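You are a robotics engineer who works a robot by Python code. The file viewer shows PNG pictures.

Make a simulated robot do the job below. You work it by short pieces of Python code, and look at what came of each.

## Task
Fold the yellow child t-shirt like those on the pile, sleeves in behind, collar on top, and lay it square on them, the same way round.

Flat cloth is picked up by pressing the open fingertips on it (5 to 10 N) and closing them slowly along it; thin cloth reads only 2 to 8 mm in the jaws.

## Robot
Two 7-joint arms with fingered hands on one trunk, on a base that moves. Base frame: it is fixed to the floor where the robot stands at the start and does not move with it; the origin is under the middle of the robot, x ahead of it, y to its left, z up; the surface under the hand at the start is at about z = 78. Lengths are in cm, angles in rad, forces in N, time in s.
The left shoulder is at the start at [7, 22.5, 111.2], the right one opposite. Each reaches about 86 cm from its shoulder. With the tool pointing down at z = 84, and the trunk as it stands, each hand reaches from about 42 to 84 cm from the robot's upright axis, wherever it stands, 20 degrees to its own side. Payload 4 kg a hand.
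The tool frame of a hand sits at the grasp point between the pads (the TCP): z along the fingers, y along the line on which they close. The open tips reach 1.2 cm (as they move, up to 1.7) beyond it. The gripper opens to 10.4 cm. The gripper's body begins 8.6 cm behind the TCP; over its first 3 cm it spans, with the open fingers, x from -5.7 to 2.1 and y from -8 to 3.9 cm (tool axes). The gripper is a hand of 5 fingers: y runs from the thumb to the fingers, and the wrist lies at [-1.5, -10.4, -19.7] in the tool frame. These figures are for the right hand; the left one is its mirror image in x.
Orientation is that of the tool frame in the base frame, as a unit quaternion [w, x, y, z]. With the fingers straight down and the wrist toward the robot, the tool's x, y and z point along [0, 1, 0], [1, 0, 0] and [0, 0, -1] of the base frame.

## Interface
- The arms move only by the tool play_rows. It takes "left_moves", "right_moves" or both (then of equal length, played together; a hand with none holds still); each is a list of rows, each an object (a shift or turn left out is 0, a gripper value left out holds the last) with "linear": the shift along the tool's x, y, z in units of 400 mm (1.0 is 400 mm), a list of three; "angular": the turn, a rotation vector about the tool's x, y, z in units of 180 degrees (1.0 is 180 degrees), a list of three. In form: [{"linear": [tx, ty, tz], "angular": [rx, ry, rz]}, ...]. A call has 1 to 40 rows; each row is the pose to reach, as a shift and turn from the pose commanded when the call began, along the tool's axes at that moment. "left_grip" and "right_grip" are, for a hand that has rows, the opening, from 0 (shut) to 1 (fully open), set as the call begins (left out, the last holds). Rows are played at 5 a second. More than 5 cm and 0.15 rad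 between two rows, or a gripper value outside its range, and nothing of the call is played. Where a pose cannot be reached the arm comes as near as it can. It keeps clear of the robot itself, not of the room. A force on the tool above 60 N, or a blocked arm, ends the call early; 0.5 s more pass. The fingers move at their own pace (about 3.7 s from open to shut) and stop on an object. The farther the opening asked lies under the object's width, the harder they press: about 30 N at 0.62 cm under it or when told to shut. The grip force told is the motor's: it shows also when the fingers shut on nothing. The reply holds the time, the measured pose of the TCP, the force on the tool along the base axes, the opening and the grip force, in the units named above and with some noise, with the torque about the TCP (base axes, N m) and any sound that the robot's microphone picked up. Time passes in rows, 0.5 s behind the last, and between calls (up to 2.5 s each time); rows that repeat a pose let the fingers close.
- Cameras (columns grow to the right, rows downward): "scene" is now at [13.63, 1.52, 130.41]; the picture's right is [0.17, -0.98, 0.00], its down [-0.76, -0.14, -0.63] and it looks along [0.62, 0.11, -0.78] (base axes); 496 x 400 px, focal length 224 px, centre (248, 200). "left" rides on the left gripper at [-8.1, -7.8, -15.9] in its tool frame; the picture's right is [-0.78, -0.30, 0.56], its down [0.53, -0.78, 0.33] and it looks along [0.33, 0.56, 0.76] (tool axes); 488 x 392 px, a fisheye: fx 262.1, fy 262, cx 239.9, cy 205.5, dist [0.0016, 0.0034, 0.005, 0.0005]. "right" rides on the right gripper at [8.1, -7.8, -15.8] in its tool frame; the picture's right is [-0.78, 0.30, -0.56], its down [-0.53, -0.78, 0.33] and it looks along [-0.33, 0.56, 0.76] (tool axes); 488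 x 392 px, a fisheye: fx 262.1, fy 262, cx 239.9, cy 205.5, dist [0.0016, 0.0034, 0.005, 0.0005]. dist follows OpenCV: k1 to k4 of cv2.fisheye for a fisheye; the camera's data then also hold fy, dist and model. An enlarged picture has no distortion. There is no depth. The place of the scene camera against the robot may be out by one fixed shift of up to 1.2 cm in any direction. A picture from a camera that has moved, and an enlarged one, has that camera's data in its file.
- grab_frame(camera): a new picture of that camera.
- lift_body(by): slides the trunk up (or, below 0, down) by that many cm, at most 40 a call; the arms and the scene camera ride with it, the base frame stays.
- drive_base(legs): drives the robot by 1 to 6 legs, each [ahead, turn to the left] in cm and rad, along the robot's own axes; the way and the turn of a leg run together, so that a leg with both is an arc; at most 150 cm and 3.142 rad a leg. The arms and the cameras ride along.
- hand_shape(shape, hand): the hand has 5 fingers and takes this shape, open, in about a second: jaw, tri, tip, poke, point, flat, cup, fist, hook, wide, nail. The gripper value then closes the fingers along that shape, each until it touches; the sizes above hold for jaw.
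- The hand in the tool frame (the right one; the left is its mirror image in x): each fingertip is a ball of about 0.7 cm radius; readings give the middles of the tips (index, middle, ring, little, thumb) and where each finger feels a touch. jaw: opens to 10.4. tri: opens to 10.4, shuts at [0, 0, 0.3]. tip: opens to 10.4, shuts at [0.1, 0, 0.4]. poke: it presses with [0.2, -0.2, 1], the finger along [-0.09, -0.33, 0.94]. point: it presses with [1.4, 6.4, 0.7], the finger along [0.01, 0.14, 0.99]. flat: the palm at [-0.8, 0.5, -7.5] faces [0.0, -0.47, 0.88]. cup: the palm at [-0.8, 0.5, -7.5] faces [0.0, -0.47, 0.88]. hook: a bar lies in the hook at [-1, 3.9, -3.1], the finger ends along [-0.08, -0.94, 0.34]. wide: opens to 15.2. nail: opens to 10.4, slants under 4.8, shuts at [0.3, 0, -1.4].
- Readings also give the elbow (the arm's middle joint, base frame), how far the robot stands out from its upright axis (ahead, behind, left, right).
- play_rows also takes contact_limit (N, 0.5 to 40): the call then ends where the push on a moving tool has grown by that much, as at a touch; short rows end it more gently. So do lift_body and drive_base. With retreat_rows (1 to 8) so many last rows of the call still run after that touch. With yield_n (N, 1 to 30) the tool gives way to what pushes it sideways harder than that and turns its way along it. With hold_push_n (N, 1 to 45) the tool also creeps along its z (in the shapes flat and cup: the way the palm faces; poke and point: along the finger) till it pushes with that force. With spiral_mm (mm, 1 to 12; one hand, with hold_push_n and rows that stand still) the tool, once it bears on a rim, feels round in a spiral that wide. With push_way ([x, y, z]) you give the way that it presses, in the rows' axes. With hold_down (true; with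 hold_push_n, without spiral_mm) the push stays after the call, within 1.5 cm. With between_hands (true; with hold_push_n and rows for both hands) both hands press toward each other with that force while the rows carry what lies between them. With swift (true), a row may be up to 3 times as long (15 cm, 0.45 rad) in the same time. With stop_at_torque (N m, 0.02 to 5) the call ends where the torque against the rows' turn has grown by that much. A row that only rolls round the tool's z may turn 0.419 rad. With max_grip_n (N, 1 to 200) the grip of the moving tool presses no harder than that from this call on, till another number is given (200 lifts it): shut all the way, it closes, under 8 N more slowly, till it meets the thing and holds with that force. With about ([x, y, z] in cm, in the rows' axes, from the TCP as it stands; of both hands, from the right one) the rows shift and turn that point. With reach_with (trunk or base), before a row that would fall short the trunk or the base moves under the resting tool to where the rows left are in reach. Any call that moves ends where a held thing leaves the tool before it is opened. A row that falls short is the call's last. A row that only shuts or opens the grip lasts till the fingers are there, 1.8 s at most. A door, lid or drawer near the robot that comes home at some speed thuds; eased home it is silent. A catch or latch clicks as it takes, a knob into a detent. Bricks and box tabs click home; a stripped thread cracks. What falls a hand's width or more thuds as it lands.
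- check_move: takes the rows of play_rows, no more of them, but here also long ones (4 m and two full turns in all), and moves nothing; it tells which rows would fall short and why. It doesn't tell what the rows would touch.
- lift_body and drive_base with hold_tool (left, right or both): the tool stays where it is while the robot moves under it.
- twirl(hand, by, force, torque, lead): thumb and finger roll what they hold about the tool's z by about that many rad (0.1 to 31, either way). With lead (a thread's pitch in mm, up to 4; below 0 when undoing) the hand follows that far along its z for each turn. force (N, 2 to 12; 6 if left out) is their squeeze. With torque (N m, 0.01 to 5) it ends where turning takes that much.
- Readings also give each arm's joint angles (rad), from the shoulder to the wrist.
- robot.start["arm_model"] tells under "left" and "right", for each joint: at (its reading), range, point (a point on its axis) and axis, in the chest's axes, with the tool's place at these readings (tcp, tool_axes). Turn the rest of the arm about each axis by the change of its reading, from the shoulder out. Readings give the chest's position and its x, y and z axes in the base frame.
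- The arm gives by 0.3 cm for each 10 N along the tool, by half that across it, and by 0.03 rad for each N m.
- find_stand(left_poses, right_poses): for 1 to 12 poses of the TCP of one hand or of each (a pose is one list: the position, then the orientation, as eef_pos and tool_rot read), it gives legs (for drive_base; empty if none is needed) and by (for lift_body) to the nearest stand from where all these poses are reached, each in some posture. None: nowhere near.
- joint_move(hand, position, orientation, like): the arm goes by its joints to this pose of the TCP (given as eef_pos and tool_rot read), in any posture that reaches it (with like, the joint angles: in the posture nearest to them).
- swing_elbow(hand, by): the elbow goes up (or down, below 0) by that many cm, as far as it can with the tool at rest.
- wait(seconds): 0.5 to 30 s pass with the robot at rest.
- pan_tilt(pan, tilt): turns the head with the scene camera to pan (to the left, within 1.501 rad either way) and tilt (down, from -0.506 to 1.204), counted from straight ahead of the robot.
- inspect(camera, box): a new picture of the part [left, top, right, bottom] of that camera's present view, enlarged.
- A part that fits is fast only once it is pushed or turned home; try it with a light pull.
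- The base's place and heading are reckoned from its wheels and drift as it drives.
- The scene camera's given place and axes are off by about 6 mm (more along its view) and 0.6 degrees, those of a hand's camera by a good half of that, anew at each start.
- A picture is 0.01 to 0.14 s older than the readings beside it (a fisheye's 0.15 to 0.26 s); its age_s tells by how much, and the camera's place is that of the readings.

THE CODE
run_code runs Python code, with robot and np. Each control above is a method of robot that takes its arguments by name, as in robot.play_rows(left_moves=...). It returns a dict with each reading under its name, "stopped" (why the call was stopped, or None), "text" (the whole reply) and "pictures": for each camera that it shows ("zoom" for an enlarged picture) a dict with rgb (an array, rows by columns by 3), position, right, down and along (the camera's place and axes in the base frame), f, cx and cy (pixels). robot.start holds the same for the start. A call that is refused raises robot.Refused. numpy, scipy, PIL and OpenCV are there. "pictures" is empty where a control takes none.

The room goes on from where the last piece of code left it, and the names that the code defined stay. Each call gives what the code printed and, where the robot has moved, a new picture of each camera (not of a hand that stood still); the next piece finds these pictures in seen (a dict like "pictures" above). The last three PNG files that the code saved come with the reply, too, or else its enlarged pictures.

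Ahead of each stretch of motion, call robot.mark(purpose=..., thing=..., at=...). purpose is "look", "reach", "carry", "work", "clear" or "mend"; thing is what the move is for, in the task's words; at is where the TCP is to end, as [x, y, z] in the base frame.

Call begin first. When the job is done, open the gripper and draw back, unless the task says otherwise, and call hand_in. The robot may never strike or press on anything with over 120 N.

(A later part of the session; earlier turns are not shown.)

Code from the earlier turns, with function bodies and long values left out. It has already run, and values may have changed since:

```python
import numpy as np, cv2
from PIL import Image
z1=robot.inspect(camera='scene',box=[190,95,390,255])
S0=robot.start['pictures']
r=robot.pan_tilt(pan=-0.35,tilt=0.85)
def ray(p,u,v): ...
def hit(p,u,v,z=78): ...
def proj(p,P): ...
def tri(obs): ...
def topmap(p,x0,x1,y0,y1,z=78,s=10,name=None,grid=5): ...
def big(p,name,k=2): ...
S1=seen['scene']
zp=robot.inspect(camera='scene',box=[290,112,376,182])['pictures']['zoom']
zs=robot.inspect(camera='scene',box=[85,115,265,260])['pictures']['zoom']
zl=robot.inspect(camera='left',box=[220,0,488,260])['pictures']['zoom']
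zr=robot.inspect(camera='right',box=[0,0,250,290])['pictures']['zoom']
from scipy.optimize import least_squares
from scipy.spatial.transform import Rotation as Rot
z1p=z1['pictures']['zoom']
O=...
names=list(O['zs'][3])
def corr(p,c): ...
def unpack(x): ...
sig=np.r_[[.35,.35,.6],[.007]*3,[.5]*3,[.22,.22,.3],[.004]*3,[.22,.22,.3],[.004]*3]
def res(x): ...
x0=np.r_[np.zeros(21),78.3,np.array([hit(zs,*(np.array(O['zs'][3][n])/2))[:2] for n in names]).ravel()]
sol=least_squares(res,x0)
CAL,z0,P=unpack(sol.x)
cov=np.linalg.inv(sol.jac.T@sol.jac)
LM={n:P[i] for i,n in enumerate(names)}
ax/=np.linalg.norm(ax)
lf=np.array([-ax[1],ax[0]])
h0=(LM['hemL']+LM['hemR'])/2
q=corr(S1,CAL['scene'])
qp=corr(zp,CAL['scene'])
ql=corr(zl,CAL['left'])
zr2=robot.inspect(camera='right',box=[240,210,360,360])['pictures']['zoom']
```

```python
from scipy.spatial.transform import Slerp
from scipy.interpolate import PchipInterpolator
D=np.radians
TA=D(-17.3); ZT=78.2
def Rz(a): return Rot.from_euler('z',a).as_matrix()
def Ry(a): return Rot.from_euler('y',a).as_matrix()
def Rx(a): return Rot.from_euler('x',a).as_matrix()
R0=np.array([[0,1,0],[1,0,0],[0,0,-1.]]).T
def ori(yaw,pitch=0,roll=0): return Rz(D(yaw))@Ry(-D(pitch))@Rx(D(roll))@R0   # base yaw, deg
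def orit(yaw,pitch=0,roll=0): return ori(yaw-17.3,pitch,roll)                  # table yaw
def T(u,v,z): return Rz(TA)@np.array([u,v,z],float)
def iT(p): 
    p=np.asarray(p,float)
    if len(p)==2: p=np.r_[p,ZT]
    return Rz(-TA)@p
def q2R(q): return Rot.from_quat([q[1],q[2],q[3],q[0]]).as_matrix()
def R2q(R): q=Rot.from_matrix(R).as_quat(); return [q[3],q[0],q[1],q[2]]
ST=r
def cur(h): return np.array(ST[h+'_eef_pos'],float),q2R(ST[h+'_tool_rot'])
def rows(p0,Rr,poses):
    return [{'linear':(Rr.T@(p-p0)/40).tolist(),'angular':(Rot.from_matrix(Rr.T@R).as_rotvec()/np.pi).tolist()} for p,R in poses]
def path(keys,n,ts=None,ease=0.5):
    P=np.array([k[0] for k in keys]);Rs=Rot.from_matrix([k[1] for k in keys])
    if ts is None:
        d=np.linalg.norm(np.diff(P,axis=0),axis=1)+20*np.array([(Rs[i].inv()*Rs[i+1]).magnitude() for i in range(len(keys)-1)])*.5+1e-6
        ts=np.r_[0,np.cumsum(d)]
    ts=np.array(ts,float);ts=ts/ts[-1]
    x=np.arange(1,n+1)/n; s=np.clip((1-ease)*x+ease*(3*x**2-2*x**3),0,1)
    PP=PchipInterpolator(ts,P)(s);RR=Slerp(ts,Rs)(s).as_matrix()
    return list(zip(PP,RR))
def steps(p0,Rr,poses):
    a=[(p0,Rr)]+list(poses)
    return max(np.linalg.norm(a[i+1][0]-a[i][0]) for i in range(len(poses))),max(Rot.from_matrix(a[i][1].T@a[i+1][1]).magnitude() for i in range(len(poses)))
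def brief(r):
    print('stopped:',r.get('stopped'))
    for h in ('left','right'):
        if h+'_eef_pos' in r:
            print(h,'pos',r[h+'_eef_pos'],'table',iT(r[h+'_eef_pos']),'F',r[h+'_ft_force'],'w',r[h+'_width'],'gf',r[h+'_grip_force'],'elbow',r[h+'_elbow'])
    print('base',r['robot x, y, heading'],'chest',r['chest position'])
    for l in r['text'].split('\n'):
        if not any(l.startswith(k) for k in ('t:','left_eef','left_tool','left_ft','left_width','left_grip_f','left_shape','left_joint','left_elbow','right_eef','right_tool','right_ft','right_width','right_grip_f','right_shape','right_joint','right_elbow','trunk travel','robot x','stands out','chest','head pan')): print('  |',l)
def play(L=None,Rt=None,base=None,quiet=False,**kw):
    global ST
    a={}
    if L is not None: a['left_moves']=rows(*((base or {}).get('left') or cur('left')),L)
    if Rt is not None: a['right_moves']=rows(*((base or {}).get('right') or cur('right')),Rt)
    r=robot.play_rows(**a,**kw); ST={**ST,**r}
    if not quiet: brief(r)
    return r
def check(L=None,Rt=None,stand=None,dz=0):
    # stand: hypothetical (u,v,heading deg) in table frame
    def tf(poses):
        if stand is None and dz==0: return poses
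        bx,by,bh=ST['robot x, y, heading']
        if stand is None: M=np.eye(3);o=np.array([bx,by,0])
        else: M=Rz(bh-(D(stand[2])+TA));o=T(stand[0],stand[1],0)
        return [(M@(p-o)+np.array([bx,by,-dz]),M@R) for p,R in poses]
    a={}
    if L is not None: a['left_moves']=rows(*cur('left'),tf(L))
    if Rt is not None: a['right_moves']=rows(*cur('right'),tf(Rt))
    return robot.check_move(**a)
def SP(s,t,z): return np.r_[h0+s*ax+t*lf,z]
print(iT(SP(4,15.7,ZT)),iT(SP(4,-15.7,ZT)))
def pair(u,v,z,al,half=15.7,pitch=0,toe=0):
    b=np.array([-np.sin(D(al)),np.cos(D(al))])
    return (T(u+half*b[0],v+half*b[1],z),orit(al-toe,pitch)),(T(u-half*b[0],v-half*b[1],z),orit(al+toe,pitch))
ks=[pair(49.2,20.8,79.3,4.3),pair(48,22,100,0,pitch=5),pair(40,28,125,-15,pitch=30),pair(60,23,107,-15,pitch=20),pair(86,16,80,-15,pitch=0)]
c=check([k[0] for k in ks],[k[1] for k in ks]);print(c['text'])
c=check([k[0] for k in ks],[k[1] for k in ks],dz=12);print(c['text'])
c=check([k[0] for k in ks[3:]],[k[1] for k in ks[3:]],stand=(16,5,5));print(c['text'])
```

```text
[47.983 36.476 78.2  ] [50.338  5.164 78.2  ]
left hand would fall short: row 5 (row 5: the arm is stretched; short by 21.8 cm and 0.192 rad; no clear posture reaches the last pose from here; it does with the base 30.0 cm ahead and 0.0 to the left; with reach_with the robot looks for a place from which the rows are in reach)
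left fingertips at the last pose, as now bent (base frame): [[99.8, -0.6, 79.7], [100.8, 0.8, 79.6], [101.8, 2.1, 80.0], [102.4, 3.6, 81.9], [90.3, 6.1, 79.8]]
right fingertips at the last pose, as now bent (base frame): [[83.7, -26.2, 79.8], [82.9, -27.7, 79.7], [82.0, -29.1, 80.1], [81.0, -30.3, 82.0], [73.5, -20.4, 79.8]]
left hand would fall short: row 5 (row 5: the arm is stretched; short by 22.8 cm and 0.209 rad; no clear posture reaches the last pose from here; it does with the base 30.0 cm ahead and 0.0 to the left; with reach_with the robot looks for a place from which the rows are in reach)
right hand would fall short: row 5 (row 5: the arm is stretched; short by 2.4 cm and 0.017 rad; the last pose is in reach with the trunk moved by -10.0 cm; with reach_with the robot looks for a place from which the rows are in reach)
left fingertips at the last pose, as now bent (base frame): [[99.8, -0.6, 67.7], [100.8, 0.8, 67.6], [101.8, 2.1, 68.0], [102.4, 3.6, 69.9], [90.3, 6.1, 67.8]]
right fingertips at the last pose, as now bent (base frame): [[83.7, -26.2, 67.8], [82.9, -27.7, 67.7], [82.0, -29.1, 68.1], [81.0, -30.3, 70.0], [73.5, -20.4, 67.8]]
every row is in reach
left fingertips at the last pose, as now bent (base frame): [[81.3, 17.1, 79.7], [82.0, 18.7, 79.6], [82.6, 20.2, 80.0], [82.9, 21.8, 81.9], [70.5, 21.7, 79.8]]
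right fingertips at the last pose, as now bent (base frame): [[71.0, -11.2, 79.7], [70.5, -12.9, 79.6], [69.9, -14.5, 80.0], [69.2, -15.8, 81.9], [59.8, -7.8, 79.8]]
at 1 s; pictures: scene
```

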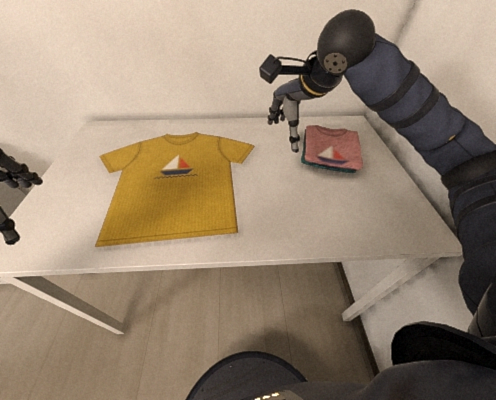

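```python
def LP(N,al,s,t,z):
    a=np.array([np.cos(D(al)),np.sin(D(al))]);b=np.array([-a[1],a[0]]);q=np.array(N)+s*a+t*b
    return T(q[0],q[1],z)
def side(N,al,sg,yl,yr):
    L=[(LP(N,al,15.5,sg*22,86),orit(al+yl)),(LP(N,al,15.5,sg*22,79.3),orit(al+yl)),(LP(N,al,15.5,sg*9.7,90),orit(al+yl)),(LP(N,al,15.5,-sg*2.6,80),orit(al+yl))]
    Rr=[(LP(N,al,47,sg*15,86),orit(al+yr)),(LP(N,al,47,sg*15,79.3),orit(al+yr)),(LP(N,al,47,sg*9.7,84),orit(al+yr)),(LP(N,al,47,sg*4.4,80),orit(al+yr))]
    return L,Rr
def short(c): return ' || '.join(l[:170] for l in c['text'].split('\n') if 'fingertips' not in l)
for N,al in (((43,28),-15),((45,32),-25)):
  for stand in ((16,5,30),(16,0,40)):
    print('==',N,al,stand)
    for sg,yl,yr in ((-1,-58,90),(-1,0,90),(-1,90,90),(1,58,90),(1,90,90)):
        print(sg,yl,yr,short(check(*side(N,al,sg,yl,yr),stand=stand)))
```

```text
== (43, 28) -15 (16, 5, 30)
-1 -58 90 every row is in reach
-1 0 90 every row is in reach
-1 90 90 left hand would fall short: row 1, 2, 3 (row 1: the arm would meet the robot's body; short by 7.2 cm and 0.105 rad; another posture of the arm reaches the last pose; with
1 58 90 right hand would fall short: row 1, 2, 3 (row 1: the arm is stretched; short by 1.4 cm and 0.035 rad; another posture of the arm reaches the last pose; with reach_with th
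1 90 90 right hand would fall short: row 1, 2, 3 (row 1: the arm is stretched; short by 1.4 cm and 0.035 rad; another posture of the arm reaches the last pose; with reach_with th
== (43, 28) -15 (16, 0, 40)
-1 -58 90 every row is in reach
-1 0 90 every row is in reach
-1 90 90 left hand would fall short: row 1, 2, 3 (row 1: the arm would meet the robot's body; short by 7.4 cm and 0.087 rad; another posture of the arm reaches the last pose; with
1 58 90 right hand would fall short: row 2 (row 2: the arm is stretched; short by 6.7 cm and 0.0 rad; another posture of the arm reaches the last pose; with reach_with the robot 
1 90 90 right hand would fall short: row 2 (row 2: the arm is stretched; short by 6.7 cm and 0.0 rad; another posture of the arm reaches the last pose; with reach_with the robot 
== (45, 32) -25 (16, 5, 30)
-1 -58 90 every row is in reach
-1 0 90 every row is in reach
-1 90 90 left hand would fall short: row 1, 2, 3 (row 1: the arm would meet the robot's body; short by 3.4 cm and 0.052 rad; another posture of the arm reaches the last pose; with
1 58 90 right hand would fall short: row 2 (row 2: the arm is stretched; short by 1.5 cm and 0.0 rad; another posture of the arm reaches the last pose; with reach_with the robot 
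1 90 90 right hand would fall short: row 2 (row 2: the arm is stretched; short by 1.5 cm and 0.0 rad; another posture of the arm reaches the last pose; with reach_with the robot 
== (45, 32) -25 (16, 0, 40)
-1 -58 90 every row is in reach
-1 0 90 every row is in reach
-1 90 90 left hand would fall short: row 1, 2, 3 (row 1: the arm would meet the robot's body; short by 3.3 cm and 0.035 rad; another posture of the arm reaches the last pose; with
1 58 90 every row is in reach
1 90 90 every row is in reach
at 1 s; pictures: scene
```

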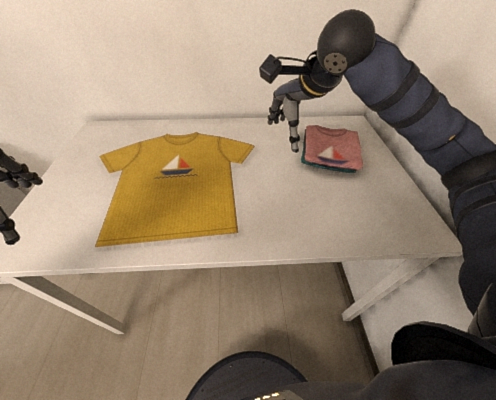

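```python
gL=SP(3.9,15.4,82.5);gR=SP(3.9,-15.4,82.5);Rg=ori(-13)
robot.mark(purpose='reach',thing='hem corners of the yellow t-shirt',at=gR.tolist())
r=robot.pan_tilt(pan=0.0,tilt=0.9);ST={**ST,**r}
pl,Rl=cur('left');pr,Rr=cur('right')
L=path([(pl,Rl),(gL+[-1.5,0.3,7],Rg),(gL,Rg)],12,ts=[0,.65,1]);Rt=path([(pr,Rr),(gR+[.5,-2,7],Rg),(gR,Rg)],12,ts=[0,.65,1])
print(steps(pl,Rl,L),steps(pr,Rr,Rt),short(check(L,Rt)))
r=play(L,Rt,left_grip=0.43,right_grip=0.43)
```

```text
(np.float64(2.388317011656447), 0.03615902038275293) (np.float64(2.767561478311524), 0.03661675177179229) every row is in reach
stopped: None
left pos [56.53, 20.23, 82.43] table [47.957 36.125 82.43 ] F [-2.5, 0.4, 2.4] w 4.43 gf 0.0 elbow [26.1, 47.3, 100.5]
right pos [49.61, -9.74, 82.43] table [50.262  5.453 82.43 ] F [0.4, 0.8, 0.7] w 4.43 gf 0.0 elbow [31.5, -38.2, 95.5]
base [-0.01, 0.23, -0.002] chest [0.03, -0.0, 111.25]
  | left_fingertips: [[-0.56, 2.92, 0.37], [1.14, 2.92, 0.42], [2.67, 3.02, 0.02], [4.26, 3.22, -1.18], [-0.13, -2.95, 0.29]]
  | right_fingertips: [[0.56, 2.87, 0.37], [-1.02, 2.91, 0.41], [-2.75, 2.99, -0.01], [-4.35, 3.23, -1.21], [-0.03, -2.94, 0.34]]
  | left joints allow a turn about the tool's z of: [3.316, -2.443]
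  | right joints allow a turn about the tool's z of: [1.396, -4.363]
at 5 s; pictures: scene, right, left
```

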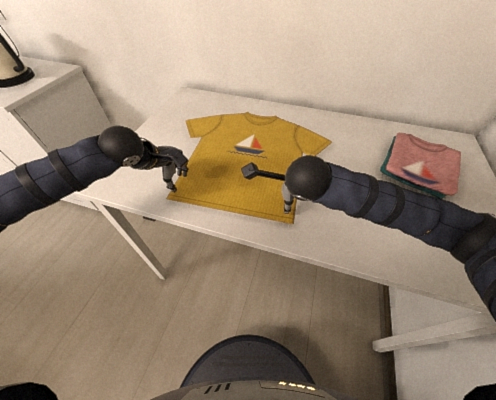

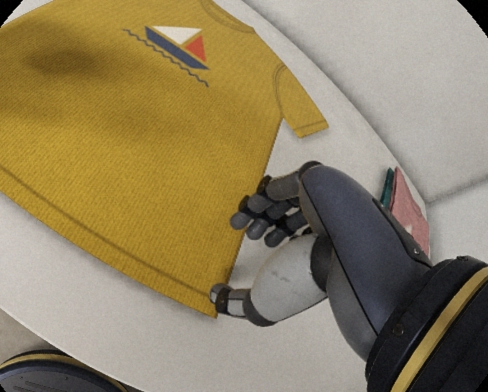

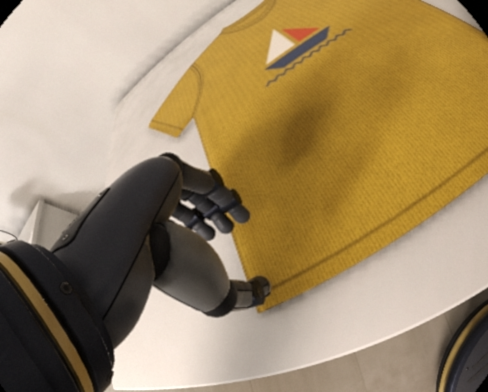

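```python
def C(p,cam): return corr(p,CAL[cam])
H1={k:C(seen[k],k) for k in seen}
print(hit(H1['left'],258,312.5,78.5),LM['hemL'],hit(H1['right'],217,319,78.5),LM['hemR'])
print(tri([(H1['left'],258,312.5),(C(zl,'left'),221/2,913/2)]),tri([(H1['right'],217,319),(C(zr,'right'),435/2,937/2)]))
def tips(h):
    p,R=cur(h);return p+np.array(ST[h+'_fingertips'])@R.T
ims=[]
for h in ('left','right'):
    p=H1[h];im=cv2.resize(p['rgb'],None,fx=2,fy=2,interpolation=cv2.INTER_CUBIC)
    for t in tips(h):
        u=proj(p,t)*2;cv2.circle(im,(int(u[0]),int(u[1])),3,(0,255,0),-1)
        u=proj(p,np.r_[t[:2],78.5])*2;cv2.circle(im,(int(u[0]),int(u[1])),4,(255,0,0),-1)
    ims.append(im[300:750,200:750])
Image.fromarray(np.hstack(ims)).save('a.png')
zp2=robot.inspect(camera='scene',box=[370,120,470,200])['pictures']['zoom'];big(zp2,'b.png')
zr3=robot.inspect(camera='right',box=[370,160,440,270])['pictures']['zoom'];big(zr3,'c.png')
```

```text
[53.339 23.622 78.5  ] [53.273 23.885] [ 44.972 -11.065  78.5  ] [ 45.187 -11.568]
(array([53.621, 24.015, 77.702]), [0.027227282791408947, 0.027227282791420202]) (array([ 45.132, -11.424,  77.835]), [0.12788478722721605, 0.127884787227237])
at 5 s; pictures: a.png, b.png, c.png
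```

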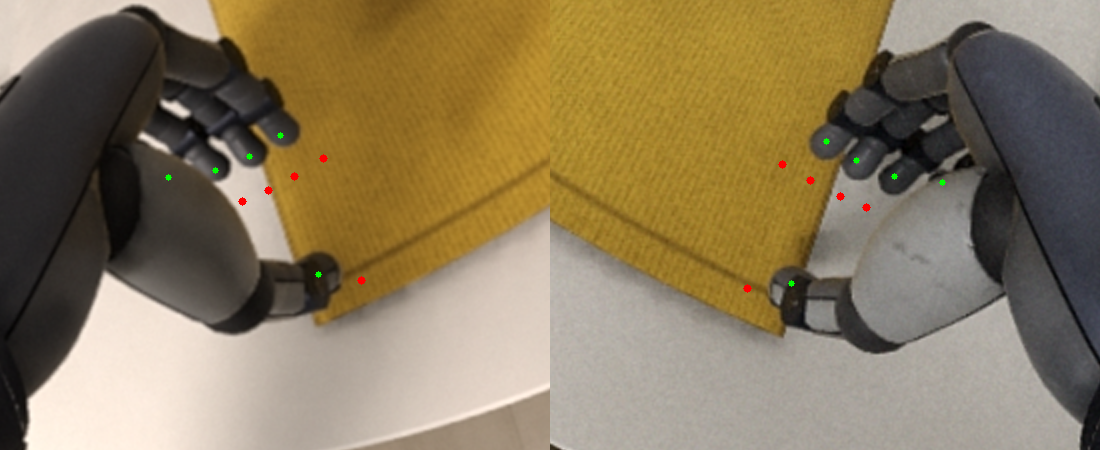

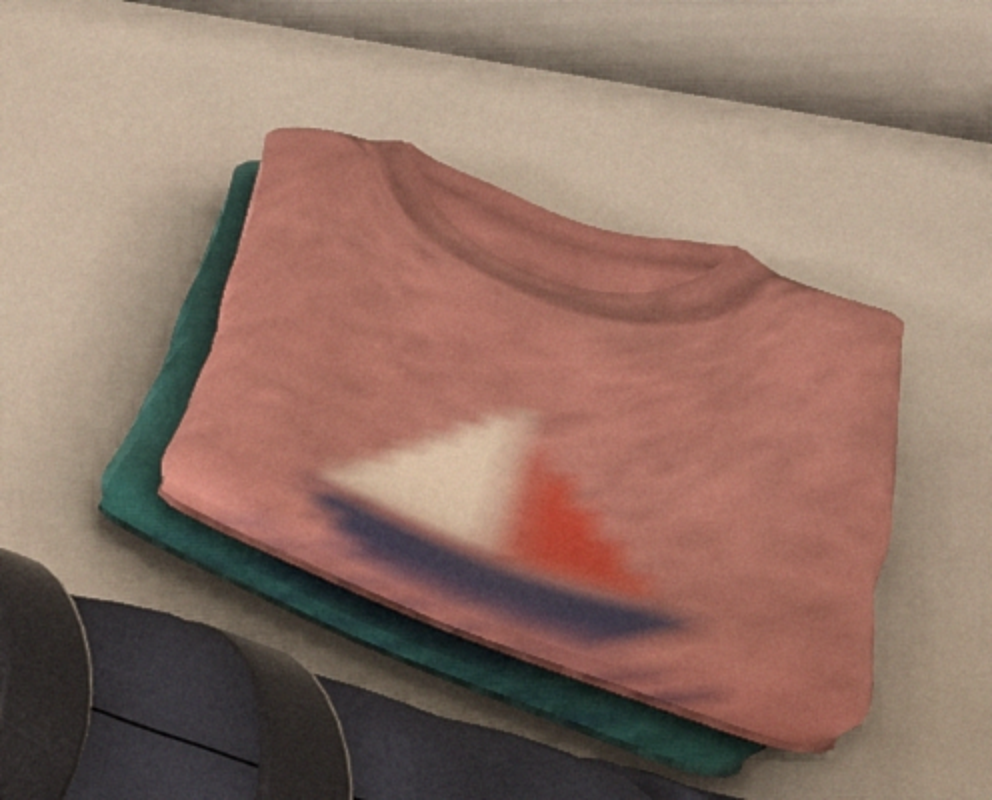

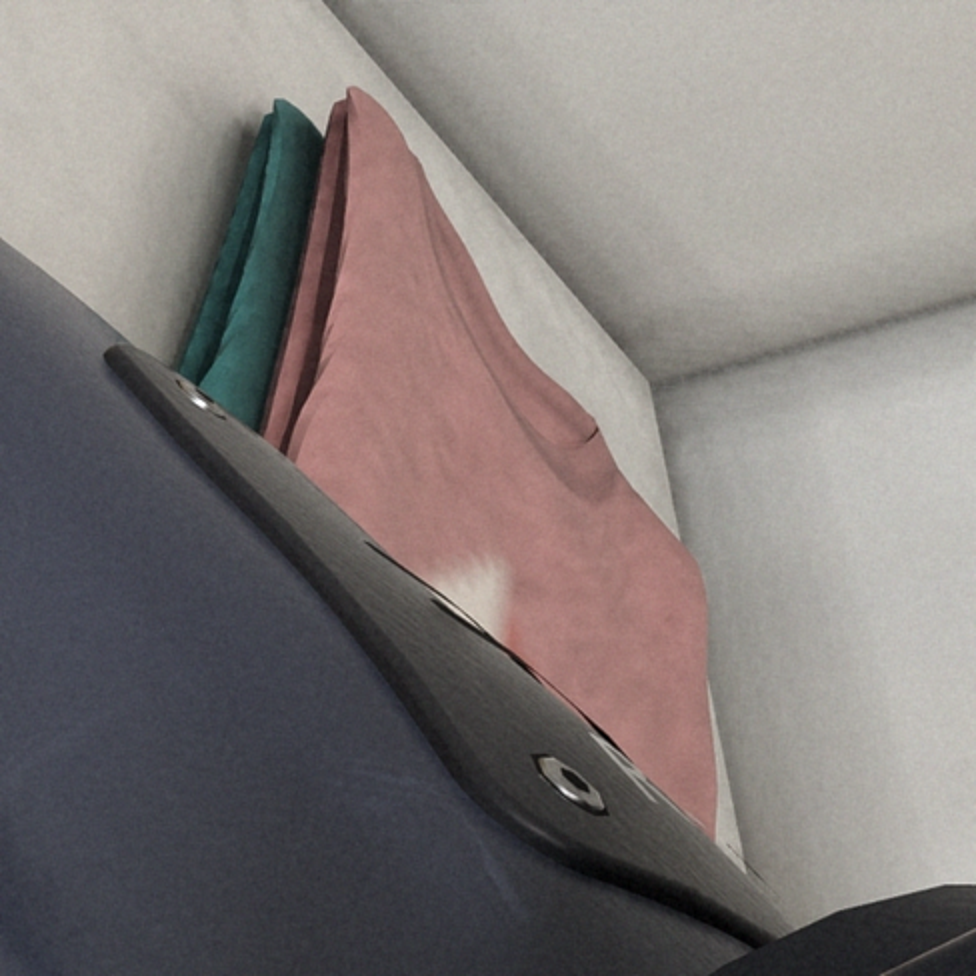

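```python
gL=SP(3.9,15.1,82.5);gR=SP(3.9,-15.1,82.5)
robot.mark(purpose='reach',thing='hem corners of the yellow t-shirt',at=[gR[0],gR[1],79.0])
zz=[81.7,80.9,80.3,79.9,79.6,79.3,79.05,78.8,78.55,78.3,78.1]
r=play([(np.r_[gL[:2],z],Rg) for z in zz],[(np.r_[gR[:2],z],Rg) for z in zz],contact_limit=5)
```

```text
stopped: stopped in row 8 (left hand): the force on the tool changed by as much as was asked; the commanded pose now lies on the row's line, as far along as the tool got
left pos [56.36, 20.09, 79.39] table [47.836 35.941 79.39 ] F [-0.7, 0.9, 1.8] w 4.46 gf 0.0 elbow [25.7, 47.0, 99.2]
right pos [49.62, -9.38, 79.37] table [50.165  5.8   79.37 ] F [1.5, 2.0, 1.0] w 4.43 gf 0.1 elbow [30.8, -38.2, 94.4]
base [-0.01, 0.23, -0.002] chest [-0.02, -0.0, 111.22]
  | left_fingertips: [[-0.56, 2.92, 0.37], [1.13, 3.03, 0.4], [2.67, 3.02, 0.02], [4.26, 3.22, -1.18], [-0.13, -2.95, 0.29]]
  | right_fingertips: [[0.56, 2.87, 0.37], [-1.02, 2.91, 0.41], [-2.75, 2.99, -0.01], [-4.35, 3.23, -1.21], [-0.03, -2.94, 0.34]]
  | left joints allow a turn about the tool's z of: [3.316, -2.443]
  | right joints allow a turn about the tool's z of: [1.396, -4.363]
  | stopped in row 8 (left hand): the force on the tool changed by as much as was asked; the commanded pose now lies on the row's line, as far along as the tool got
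at 8 s; pictures: scene, right, left
```

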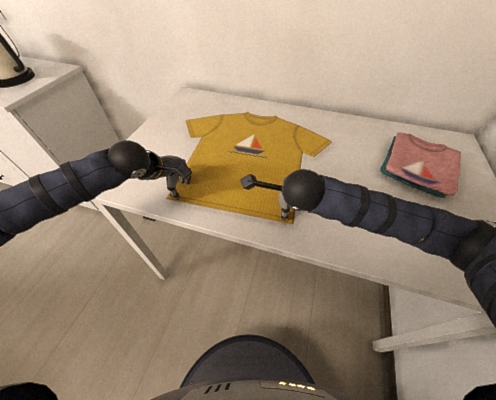

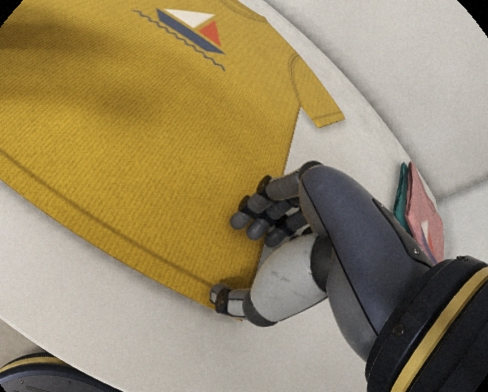

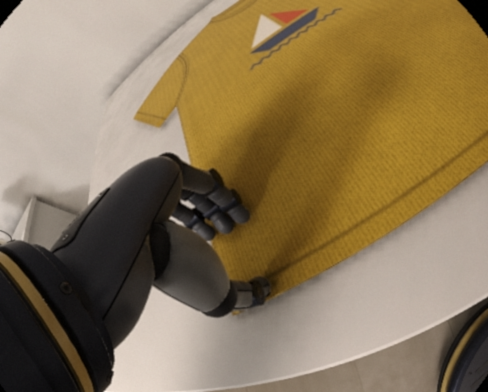

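```python
robot.mark(purpose='work',thing='pinch the hem of the yellow t-shirt',at=ST['right_eef_pos'])
Z={'linear':[0,0,0],'angular':[0,0,0]}
def still(n,hands=('left','right'),quiet=False,**kw):
    global ST
    r=robot.play_rows(**{h+'_moves':[Z]*n for h in hands},**kw);ST={**ST,**r}
    if not quiet: brief(r)
    return r
r=still(4,hold_push_n=7)
r=still(9,hold_push_n=7,left_grip=0,right_grip=0)
```

```text
stopped: None
left pos [56.36, 20.06, 79.3] table [47.845 35.913 79.3  ] F [-0.7, 1.2, 7.7] w 4.59 gf 0.0 elbow [25.7, 46.9, 99.1]
right pos [49.62, -9.38, 79.29] table [50.165  5.8   79.29 ] F [1.0, 1.6, 7.2] w 4.51 gf 0.2 elbow [30.7, -38.2, 94.4]
base [-0.01, 0.23, -0.002] chest [-0.12, -0.01, 111.24]
  | left_mean force: [-0.74, 0.94, 5.49]
  | left_fingertips: [[-0.65, 2.9, 0.32], [1.05, 2.89, 0.42], [2.67, 3.02, 0.02], [4.26, 3.22, -1.18], [-0.13, -2.95, 0.29]]
  | right_mean force: [1.21, 1.83, 5.38]
  | right_fingertips: [[0.56, 2.87, 0.37], [-1.08, 3.01, 0.38], [-2.75, 2.99, -0.01], [-4.35, 3.23, -1.21], [-0.03, -2.94, 0.34]]
  | left joints allow a turn about the tool's z of: [3.316, -2.443]
  | right joints allow a turn about the tool's z of: [1.396, -4.363]
stopped: None
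left pos [56.36, 20.06, 79.44] table [47.845 35.913 79.44 ] F [-3.3, 1.0, 7.0] w 0.0 gf 29.6 elbow [25.7, 46.9, 99.1]
right pos [49.56, -9.38, 79.33] table [50.107  5.782 79.33 ] F [-0.3, 2.5, 7.2] w 0.0 gf 30.0 elbow [30.7, -38.2, 94.3]
base [-0.01, 0.23, -0.002] chest [-0.15, 0.01, 111.23]
  | left_mean force: [-1.21, 0.81, 6.77]
  | left_fingertips: [[-0.61, 0.48, 0.49], [1.2, 0.12, 0.38], [2.77, 0.04, 0.11], [4.11, 0.2, -1.14], [-0.05, -0.82, 0.37]]
  | right_mean force: [-0.28, 2.51, 6.94]
  | right_fingertips: [[0.61, 0.4, 0.48], [-1.25, 0.21, 0.4], [-2.68, 0.03, 0.14], [-4.22, 0.2, -1.21], [-0.07, -0.98, 0.32]]
  | left joints allow a turn about the tool's z of: [3.316, -2.443]
  | right joints allow a turn about the tool's z of: [1.396, -4.363]
at 13 s; pictures: scene, right, left
```

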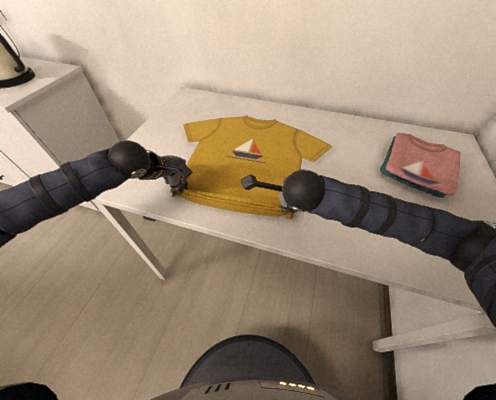

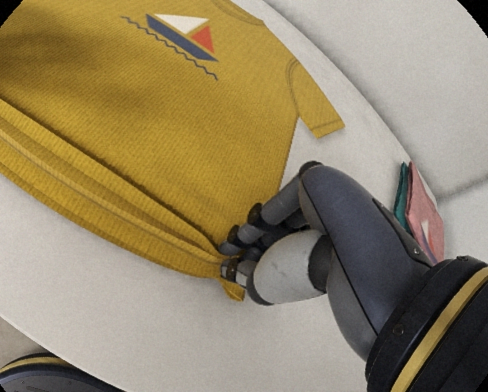

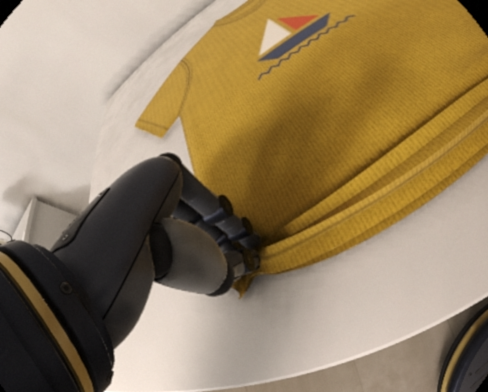

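```python
a=robot.inspect(camera='left',box=[190,200,330,320])['pictures']['zoom'];b=robot.inspect(camera='right',box=[150,200,290,320])['pictures']['zoom']
Image.fromarray(np.hstack([a['rgb'],b['rgb']])).save('a.png')
c=robot.inspect(camera='scene',box=[160,105,340,235])['pictures']['zoom'];big(c,'b.png')
```

```text
at 13 s; pictures: a.png, b.png
```

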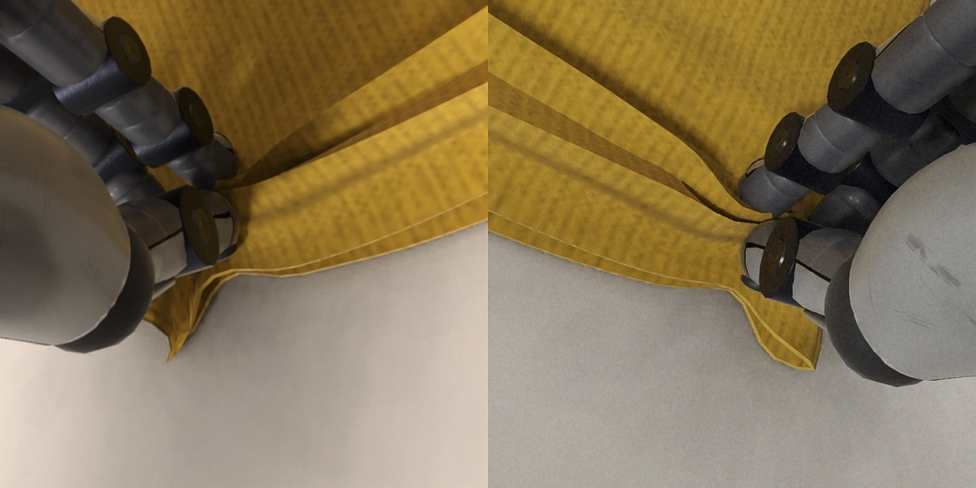

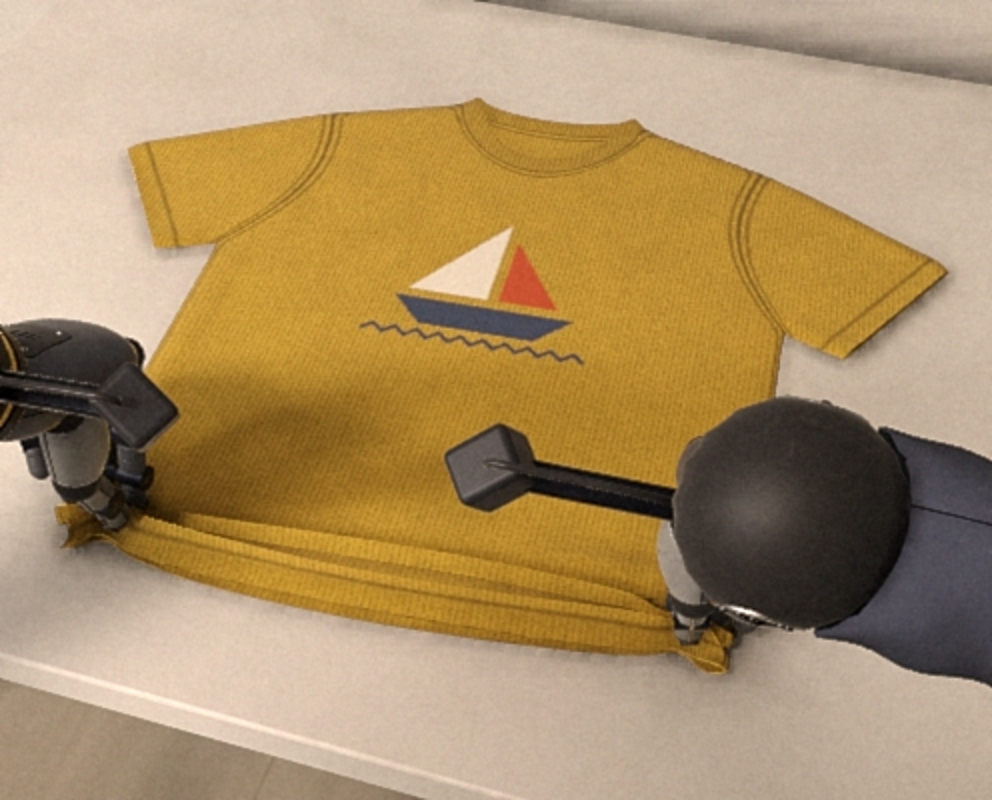

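```python
HF=15.1
top=pair(42,27.3,125.5,-20,HF,pitch=20)
robot.mark(purpose='work',thing='lift the yellow t-shirt by its hem to turn it over',at=top[1][0].tolist())
pl,Rl=cur('left');pr,Rr=cur('right')
k1=pair(50.5,21,92,4.3,HF,pitch=3)
L=path([(pl,Rl),k1[0]],7);Rt=path([(pr,Rr),k1[1]],7)
r=play(L,Rt)
```

```text
stopped: None
left pos [57.89, 19.75, 91.64] table [49.398 36.072 91.64 ] F [1.5, -2.5, -0.5] w 0.0 gf 29.9 elbow [27.9, 46.8, 103.3]
right pos [51.16, -9.61, 91.69] table [51.703  6.038 91.69 ] F [0.0, 1.2, -2.1] w 0.0 gf 29.9 elbow [34.7, -37.5, 101.1]
base [-0.01, 0.23, -0.002] chest [0.01, 0.02, 111.34]
  | left_fingertips: [[-0.61, 0.48, 0.49], [1.3, 0.11, 0.49], [2.77, 0.04, 0.11], [4.11, 0.2, -1.14], [-0.02, -0.67, 0.2]]
  | right_fingertips: [[0.76, 0.57, 0.52], [-1.24, 0.19, 0.35], [-2.68, 0.03, 0.14], [-4.22, 0.2, -1.21], [0.05, -0.77, 0.37]]
  | left joints allow a turn about the tool's z of: [3.316, -2.443]
  | right joints allow a turn about the tool's z of: [1.92, -4.363]
at 15 s; pictures: scene, right, left
```

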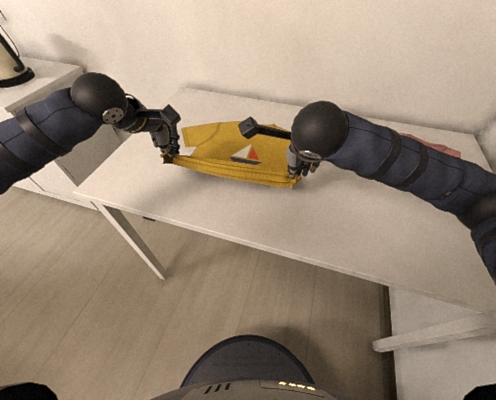

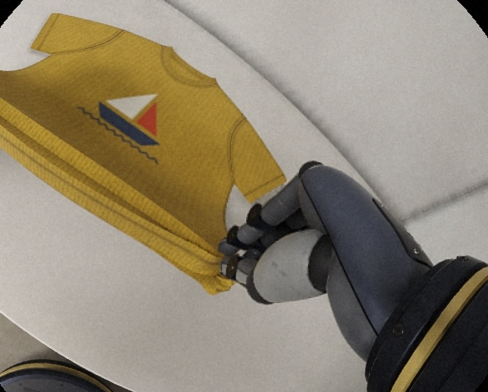

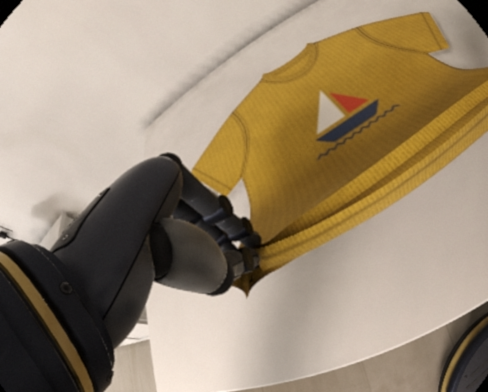

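```python
pl,Rl=cur('left');pr,Rr=cur('right')
k2=pair(47,23,110,-3,HF,pitch=10)
L=path([(pl,Rl),k2[0],top[0]],20,ts=[0,.45,1]);Rt=path([(pr,Rr),k2[1],top[1]],20,ts=[0,.45,1])
print(steps(pl,Rl,L),steps(pr,Rr,Rt),[round(float(np.linalg.norm(a[0]-b[0])),1) for a,b in zip(L,Rt)])
c=short(check(L,Rt));print(c)
if 'every row' in c: r=play(L,Rt)
```

```text
(np.float64(2.2994948935638613), 0.03900221922080281) (np.float64(2.404638736593677), 0.03900221922080281) [30.2, 30.2, 30.2, 30.2, 30.2, 30.2, 30.2, 30.2, 30.2, 30.2, 30.2, 30.2, 30.1, 30.1, 30.1, 30.1, 30.1, 30.1, 30.2, 30.2]
every row is in reach
stopped: None
left pos [57.21, 25.63, 125.46] table [ 47.     41.483 125.46 ] F [0.0, 1.2, -1.4] w 0.0 gf 30.1 elbow [29.3, 46.5, 115.3]
right pos [39.11, 1.44, 125.53] table [ 36.912  13.005 125.53 ] F [1.7, 2.6, -2.3] w 0.0 gf 30.6 elbow [20.3, -20.5, 141.4]
base [-0.01, 0.23, -0.002] chest [0.01, 0.02, 111.25]
  | left_fingertips: [[-0.69, 0.6, 0.49], [1.3, 0.11, 0.49], [2.77, 0.04, 0.11], [4.11, 0.2, -1.14], [-0.08, -0.69, 0.19]]
  | right_fingertips: [[0.76, 0.57, 0.52], [-1.24, 0.19, 0.35], [-2.68, 0.03, 0.14], [-4.22, 0.2, -1.21], [0.0, -0.72, 0.32]]
  | left joints allow a turn about the tool's z of: [1.222, -2.793]
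  | right joints allow a turn about the tool's z of: [0.698, -3.316]
at 20 s; pictures: scene, right, left
```

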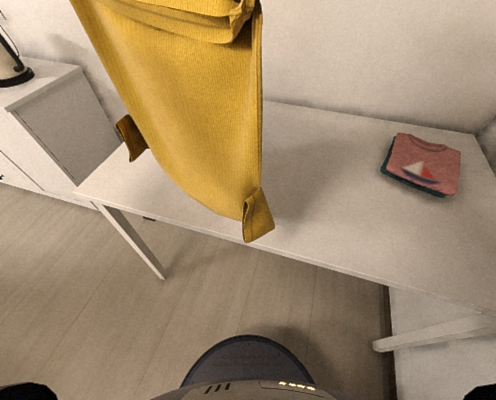

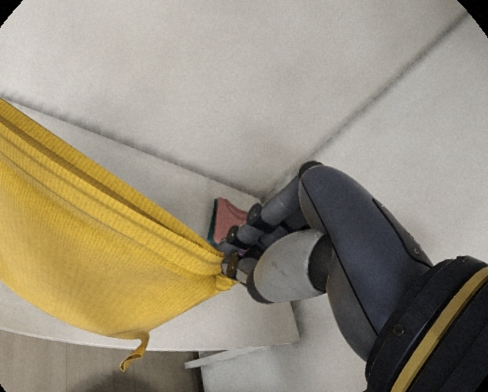

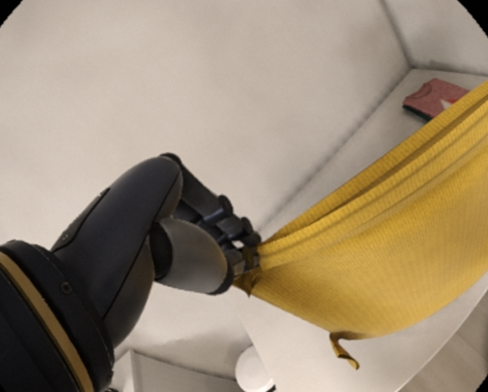

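```python
H2={k:C(seen[k],k) for k in seen}
a=robot.inspect(camera='left',box=[300,260,470,392])['pictures']['zoom'];b=robot.inspect(camera='right',box=[0,260,170,392])['pictures']['zoom']
Image.fromarray(np.hstack([a['rgb'],b['rgb']])).save('a.png')
c=robot.inspect(camera='scene',box=[100,100,290,255])['pictures']['zoom'];big(c,'b.png')
hz=(C(a,'left'),C(b,'right'),C(c,'scene'))
```

```text
at 23 s; pictures: a.png, b.png
```

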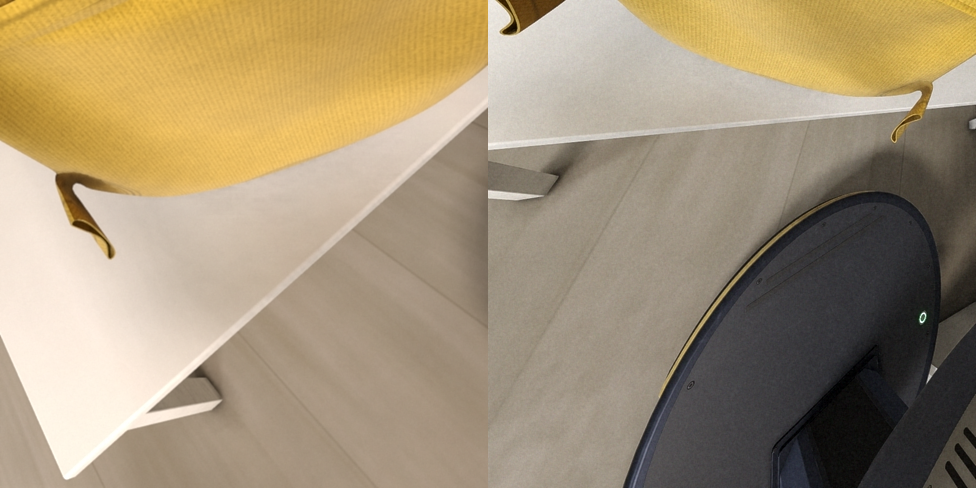

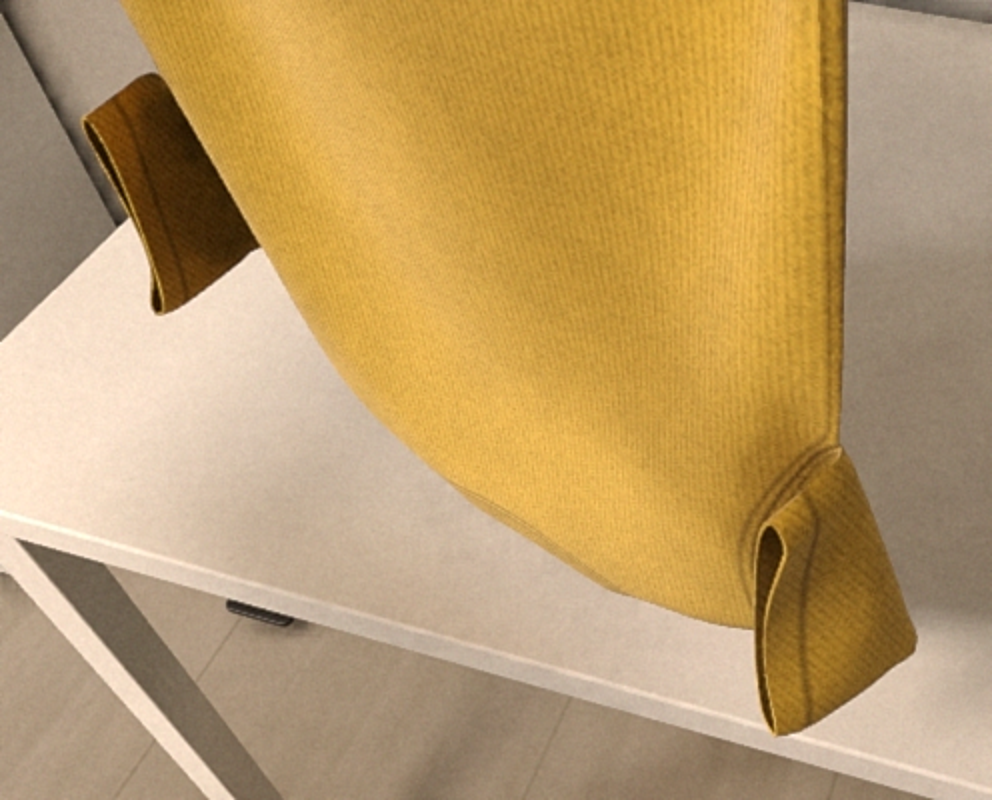

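```python
pl,Rl=cur('left');pr,Rr=cur('right')
for uv in [(615,592),(452,484),(755,630)]:
    o,d=ray(hz[2],uv[0]/2,uv[1]/2)
    print(uv,[iT(o+d*(z-o[2])/d[2]) for z in (78.3,81,84)])
print('R cuff top',[ (iT(x[0]),x[1]) for x in [tri([(hz[2],778/2,736/2),(hz[1],896-488,142)])]])
print('R pit',[ (iT(x[0]),x[1]) for x in [tri([(hz[2],836/2,447/2),(hz[1],930-488,83)])]])
print('L cuff top',[ (iT(x[0]),x[1]) for x in [tri([(hz[2],160/2,315/2),(hz[0],112,258)])]])
print('L cuff bot',[ (iT(x[0]),x[1]) for x in [tri([(hz[2],84/2,120/2),(hz[0],73,224)])]])
big(H2['left'],'a.png');big(H2['right'],'b.png')
```

```text
(615, 592) [array([43.322, 22.532, 78.3  ]), array([41.705, 21.598, 81.   ]), array([39.909, 20.56 , 84.   ])]
(452, 484) [array([47.347, 34.036, 78.3  ]), array([45.515, 32.489, 81.   ]), array([43.48, 30.77, 84.  ])]
(755, 630) [array([43.323, 14.798, 78.3  ]), array([41.706, 14.276, 81.   ]), array([39.91 , 13.696, 84.   ])]
R cuff top [(array([32.224, 10.351, 89.833]), [0.03459731048843335, 0.03459731048842408])]
R pit [(array([ 37.181,  10.146, 100.776]), [0.10115880668907944, 0.10115880668907934])]
L cuff top [(array([44.98 , 46.377, 89.477]), [0.16421836866212378, 0.16421836866211434])]
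L cuff bot [(array([ 45.488,  45.422, 100.25 ]), [0.2113421092055393, 0.21134210920554142])]
at 23 s; pictures: a.png, b.png
```

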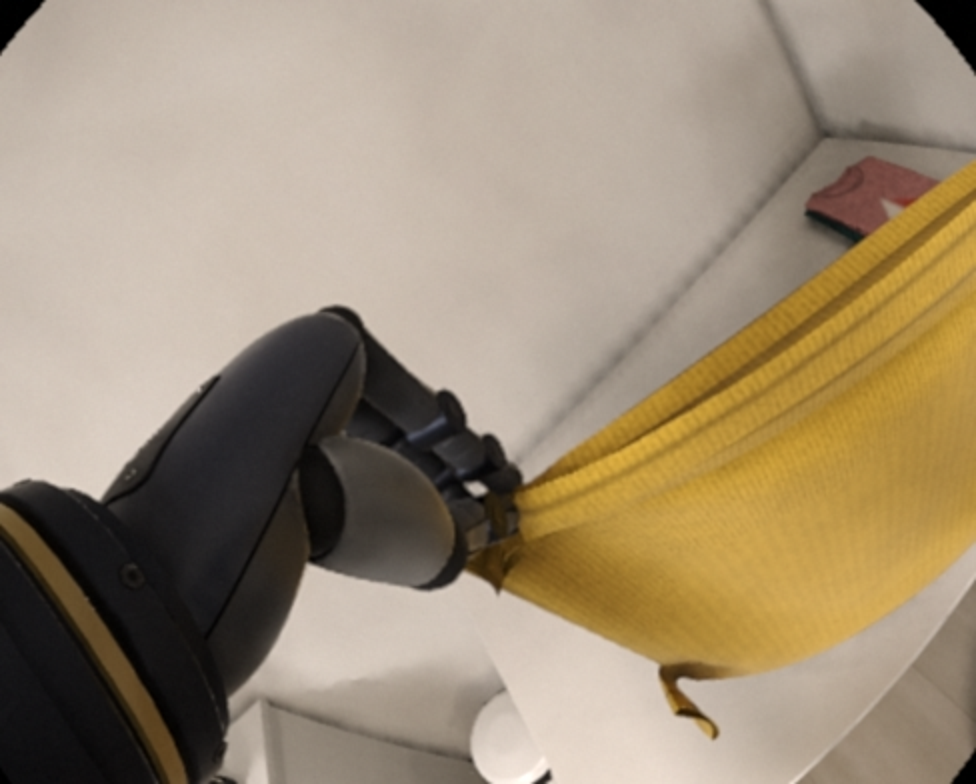

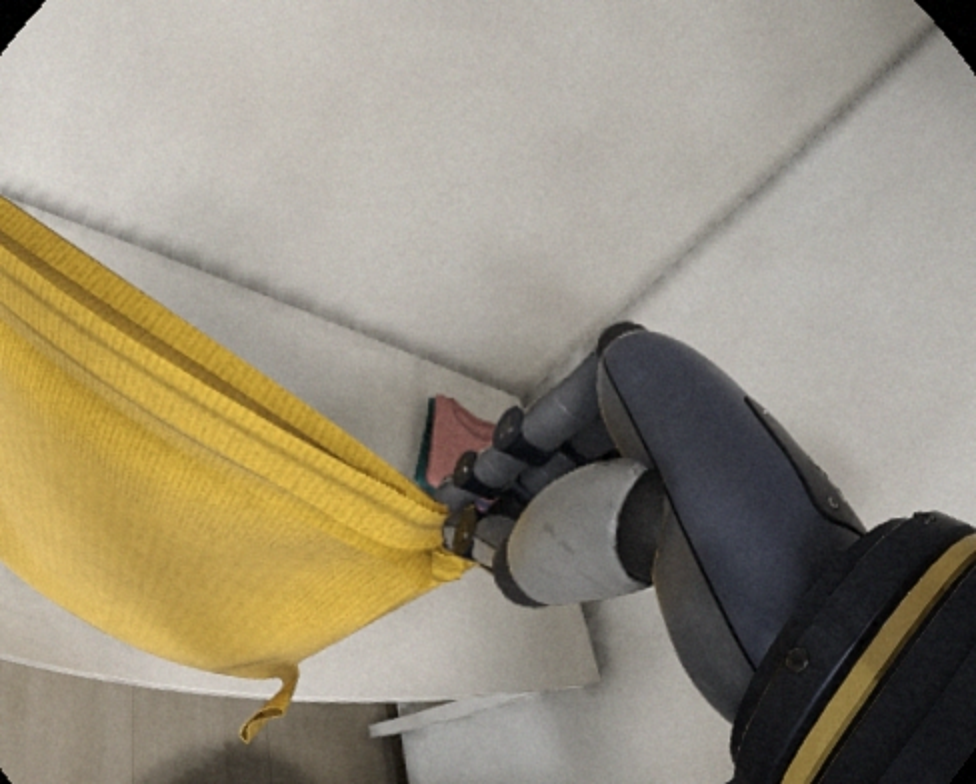

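```python
AL=-20;dv=np.array([np.cos(D(AL)),np.sin(D(AL))]);c0=np.array([42,27.3])
def lay(d,dz,pitch): c=c0+d*dv; return pair(c[0],c[1],125.5+dz,AL,HF,pitch=pitch)
ks=[lay(2,-2.6,20),lay(8,-3.9,20),lay(14,-8,20),lay(22,-15,20)]
end=lay(47.5,-45.6,0)
robot.mark(purpose='work',thing='lay the yellow t-shirt face down',at=end[1][0].tolist())
L=path([(pl,Rl)]+[k[0] for k in ks],15);Rt=path([(pr,Rr)]+[k[1] for k in ks],15)
c=short(check(L,Rt));print(c,steps(pl,Rl,L))
k2=[lay(22,-15,20),lay(31,-24,16),lay(39,-34,10),lay(45,-42.5,3),end]
for st in ((15.3,4.8,17.3),(16,3,5),(16,2,0)):
    print(st,short(check([k[0] for k in k2],[k[1] for k in k2],stand=st)))
if 'every row' in c: r=play(L,Rt)
```

```text
every row is in reach (np.float64(2.3476084390030465), 0.002122197366569666)
(15.3, 4.8, 17.3) left hand would fall short: row 4, 5 (row 4: the arm is stretched; short by 0.6 cm and 0.0 rad; no clear posture reaches the last pose from here; it does with the base 10
(16, 3, 5) every row is in reach
(16, 2, 0) every row is in reach
stopped: None
left pos [74.85, 12.25, 110.51] table [ 67.821  33.954 110.51 ] F [-0.2, 0.0, 0.9] w 0.0 gf 30.1 elbow [37.6, 34.9, 110.8]
right pos [56.61, -11.81, 110.6] table [ 57.561   5.559 110.6  ] F [0.7, 1.1, 0.0] w 0.0 gf 29.8 elbow [29.5, -29.8, 134.3]
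base [-0.01, 0.23, -0.002] chest [-0.0, 0.02, 111.15]
  | left_fingertips: [[-0.69, 0.6, 0.49], [1.3, 0.11, 0.49], [2.77, 0.04, 0.11], [4.11, 0.2, -1.14], [-0.08, -0.69, 0.19]]
  | right_fingertips: [[0.76, 0.57, 0.52], [-1.24, 0.19, 0.35], [-2.68, 0.03, 0.14], [-4.22, 0.2, -1.21], [0.0, -0.72, 0.32]]
  | left joints allow a turn about the tool's z of: [0.698, -1.92]
  | right joints allow a turn about the tool's z of: [1.571, -4.189]
at 27 s; pictures: scene, right, left
```

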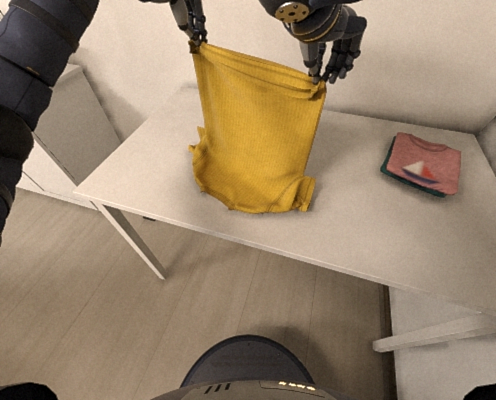

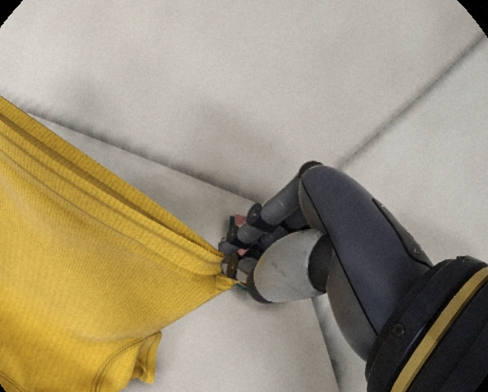

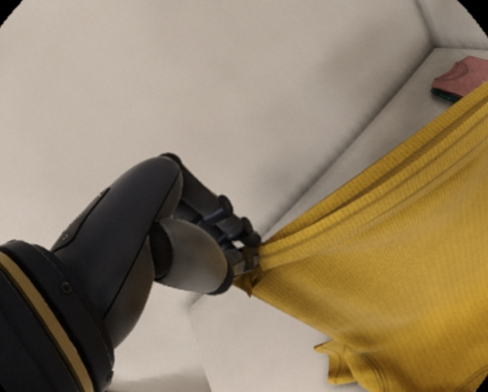

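```python
c=robot.inspect(camera='scene',box=[175,110,335,230])['pictures']['zoom'];big(c,'b.png')
def tmap(p,u0,u1,v0,v1,z=78.4,s=10,name=None,grid=5,marks=()):
    q=dict(p);M=Rz(-TA)
    for k in ('position','right','down','along'): q[k]=M@np.array(p[k])
    im=topmap(q,u0,u1,v0,v1,z,s,None,grid)
    for m in marks: cv2.circle(im,(int((v1-m[1])*s),int((u1-m[0])*s)),3,(255,0,0),-1)
    if name: Image.fromarray(im).save(name)
    return im
tmap(C(c,'scene'),35,80,-10,55,s=14,name='a.png');
```

```text
at 28 s; pictures: b.png, a.png
```

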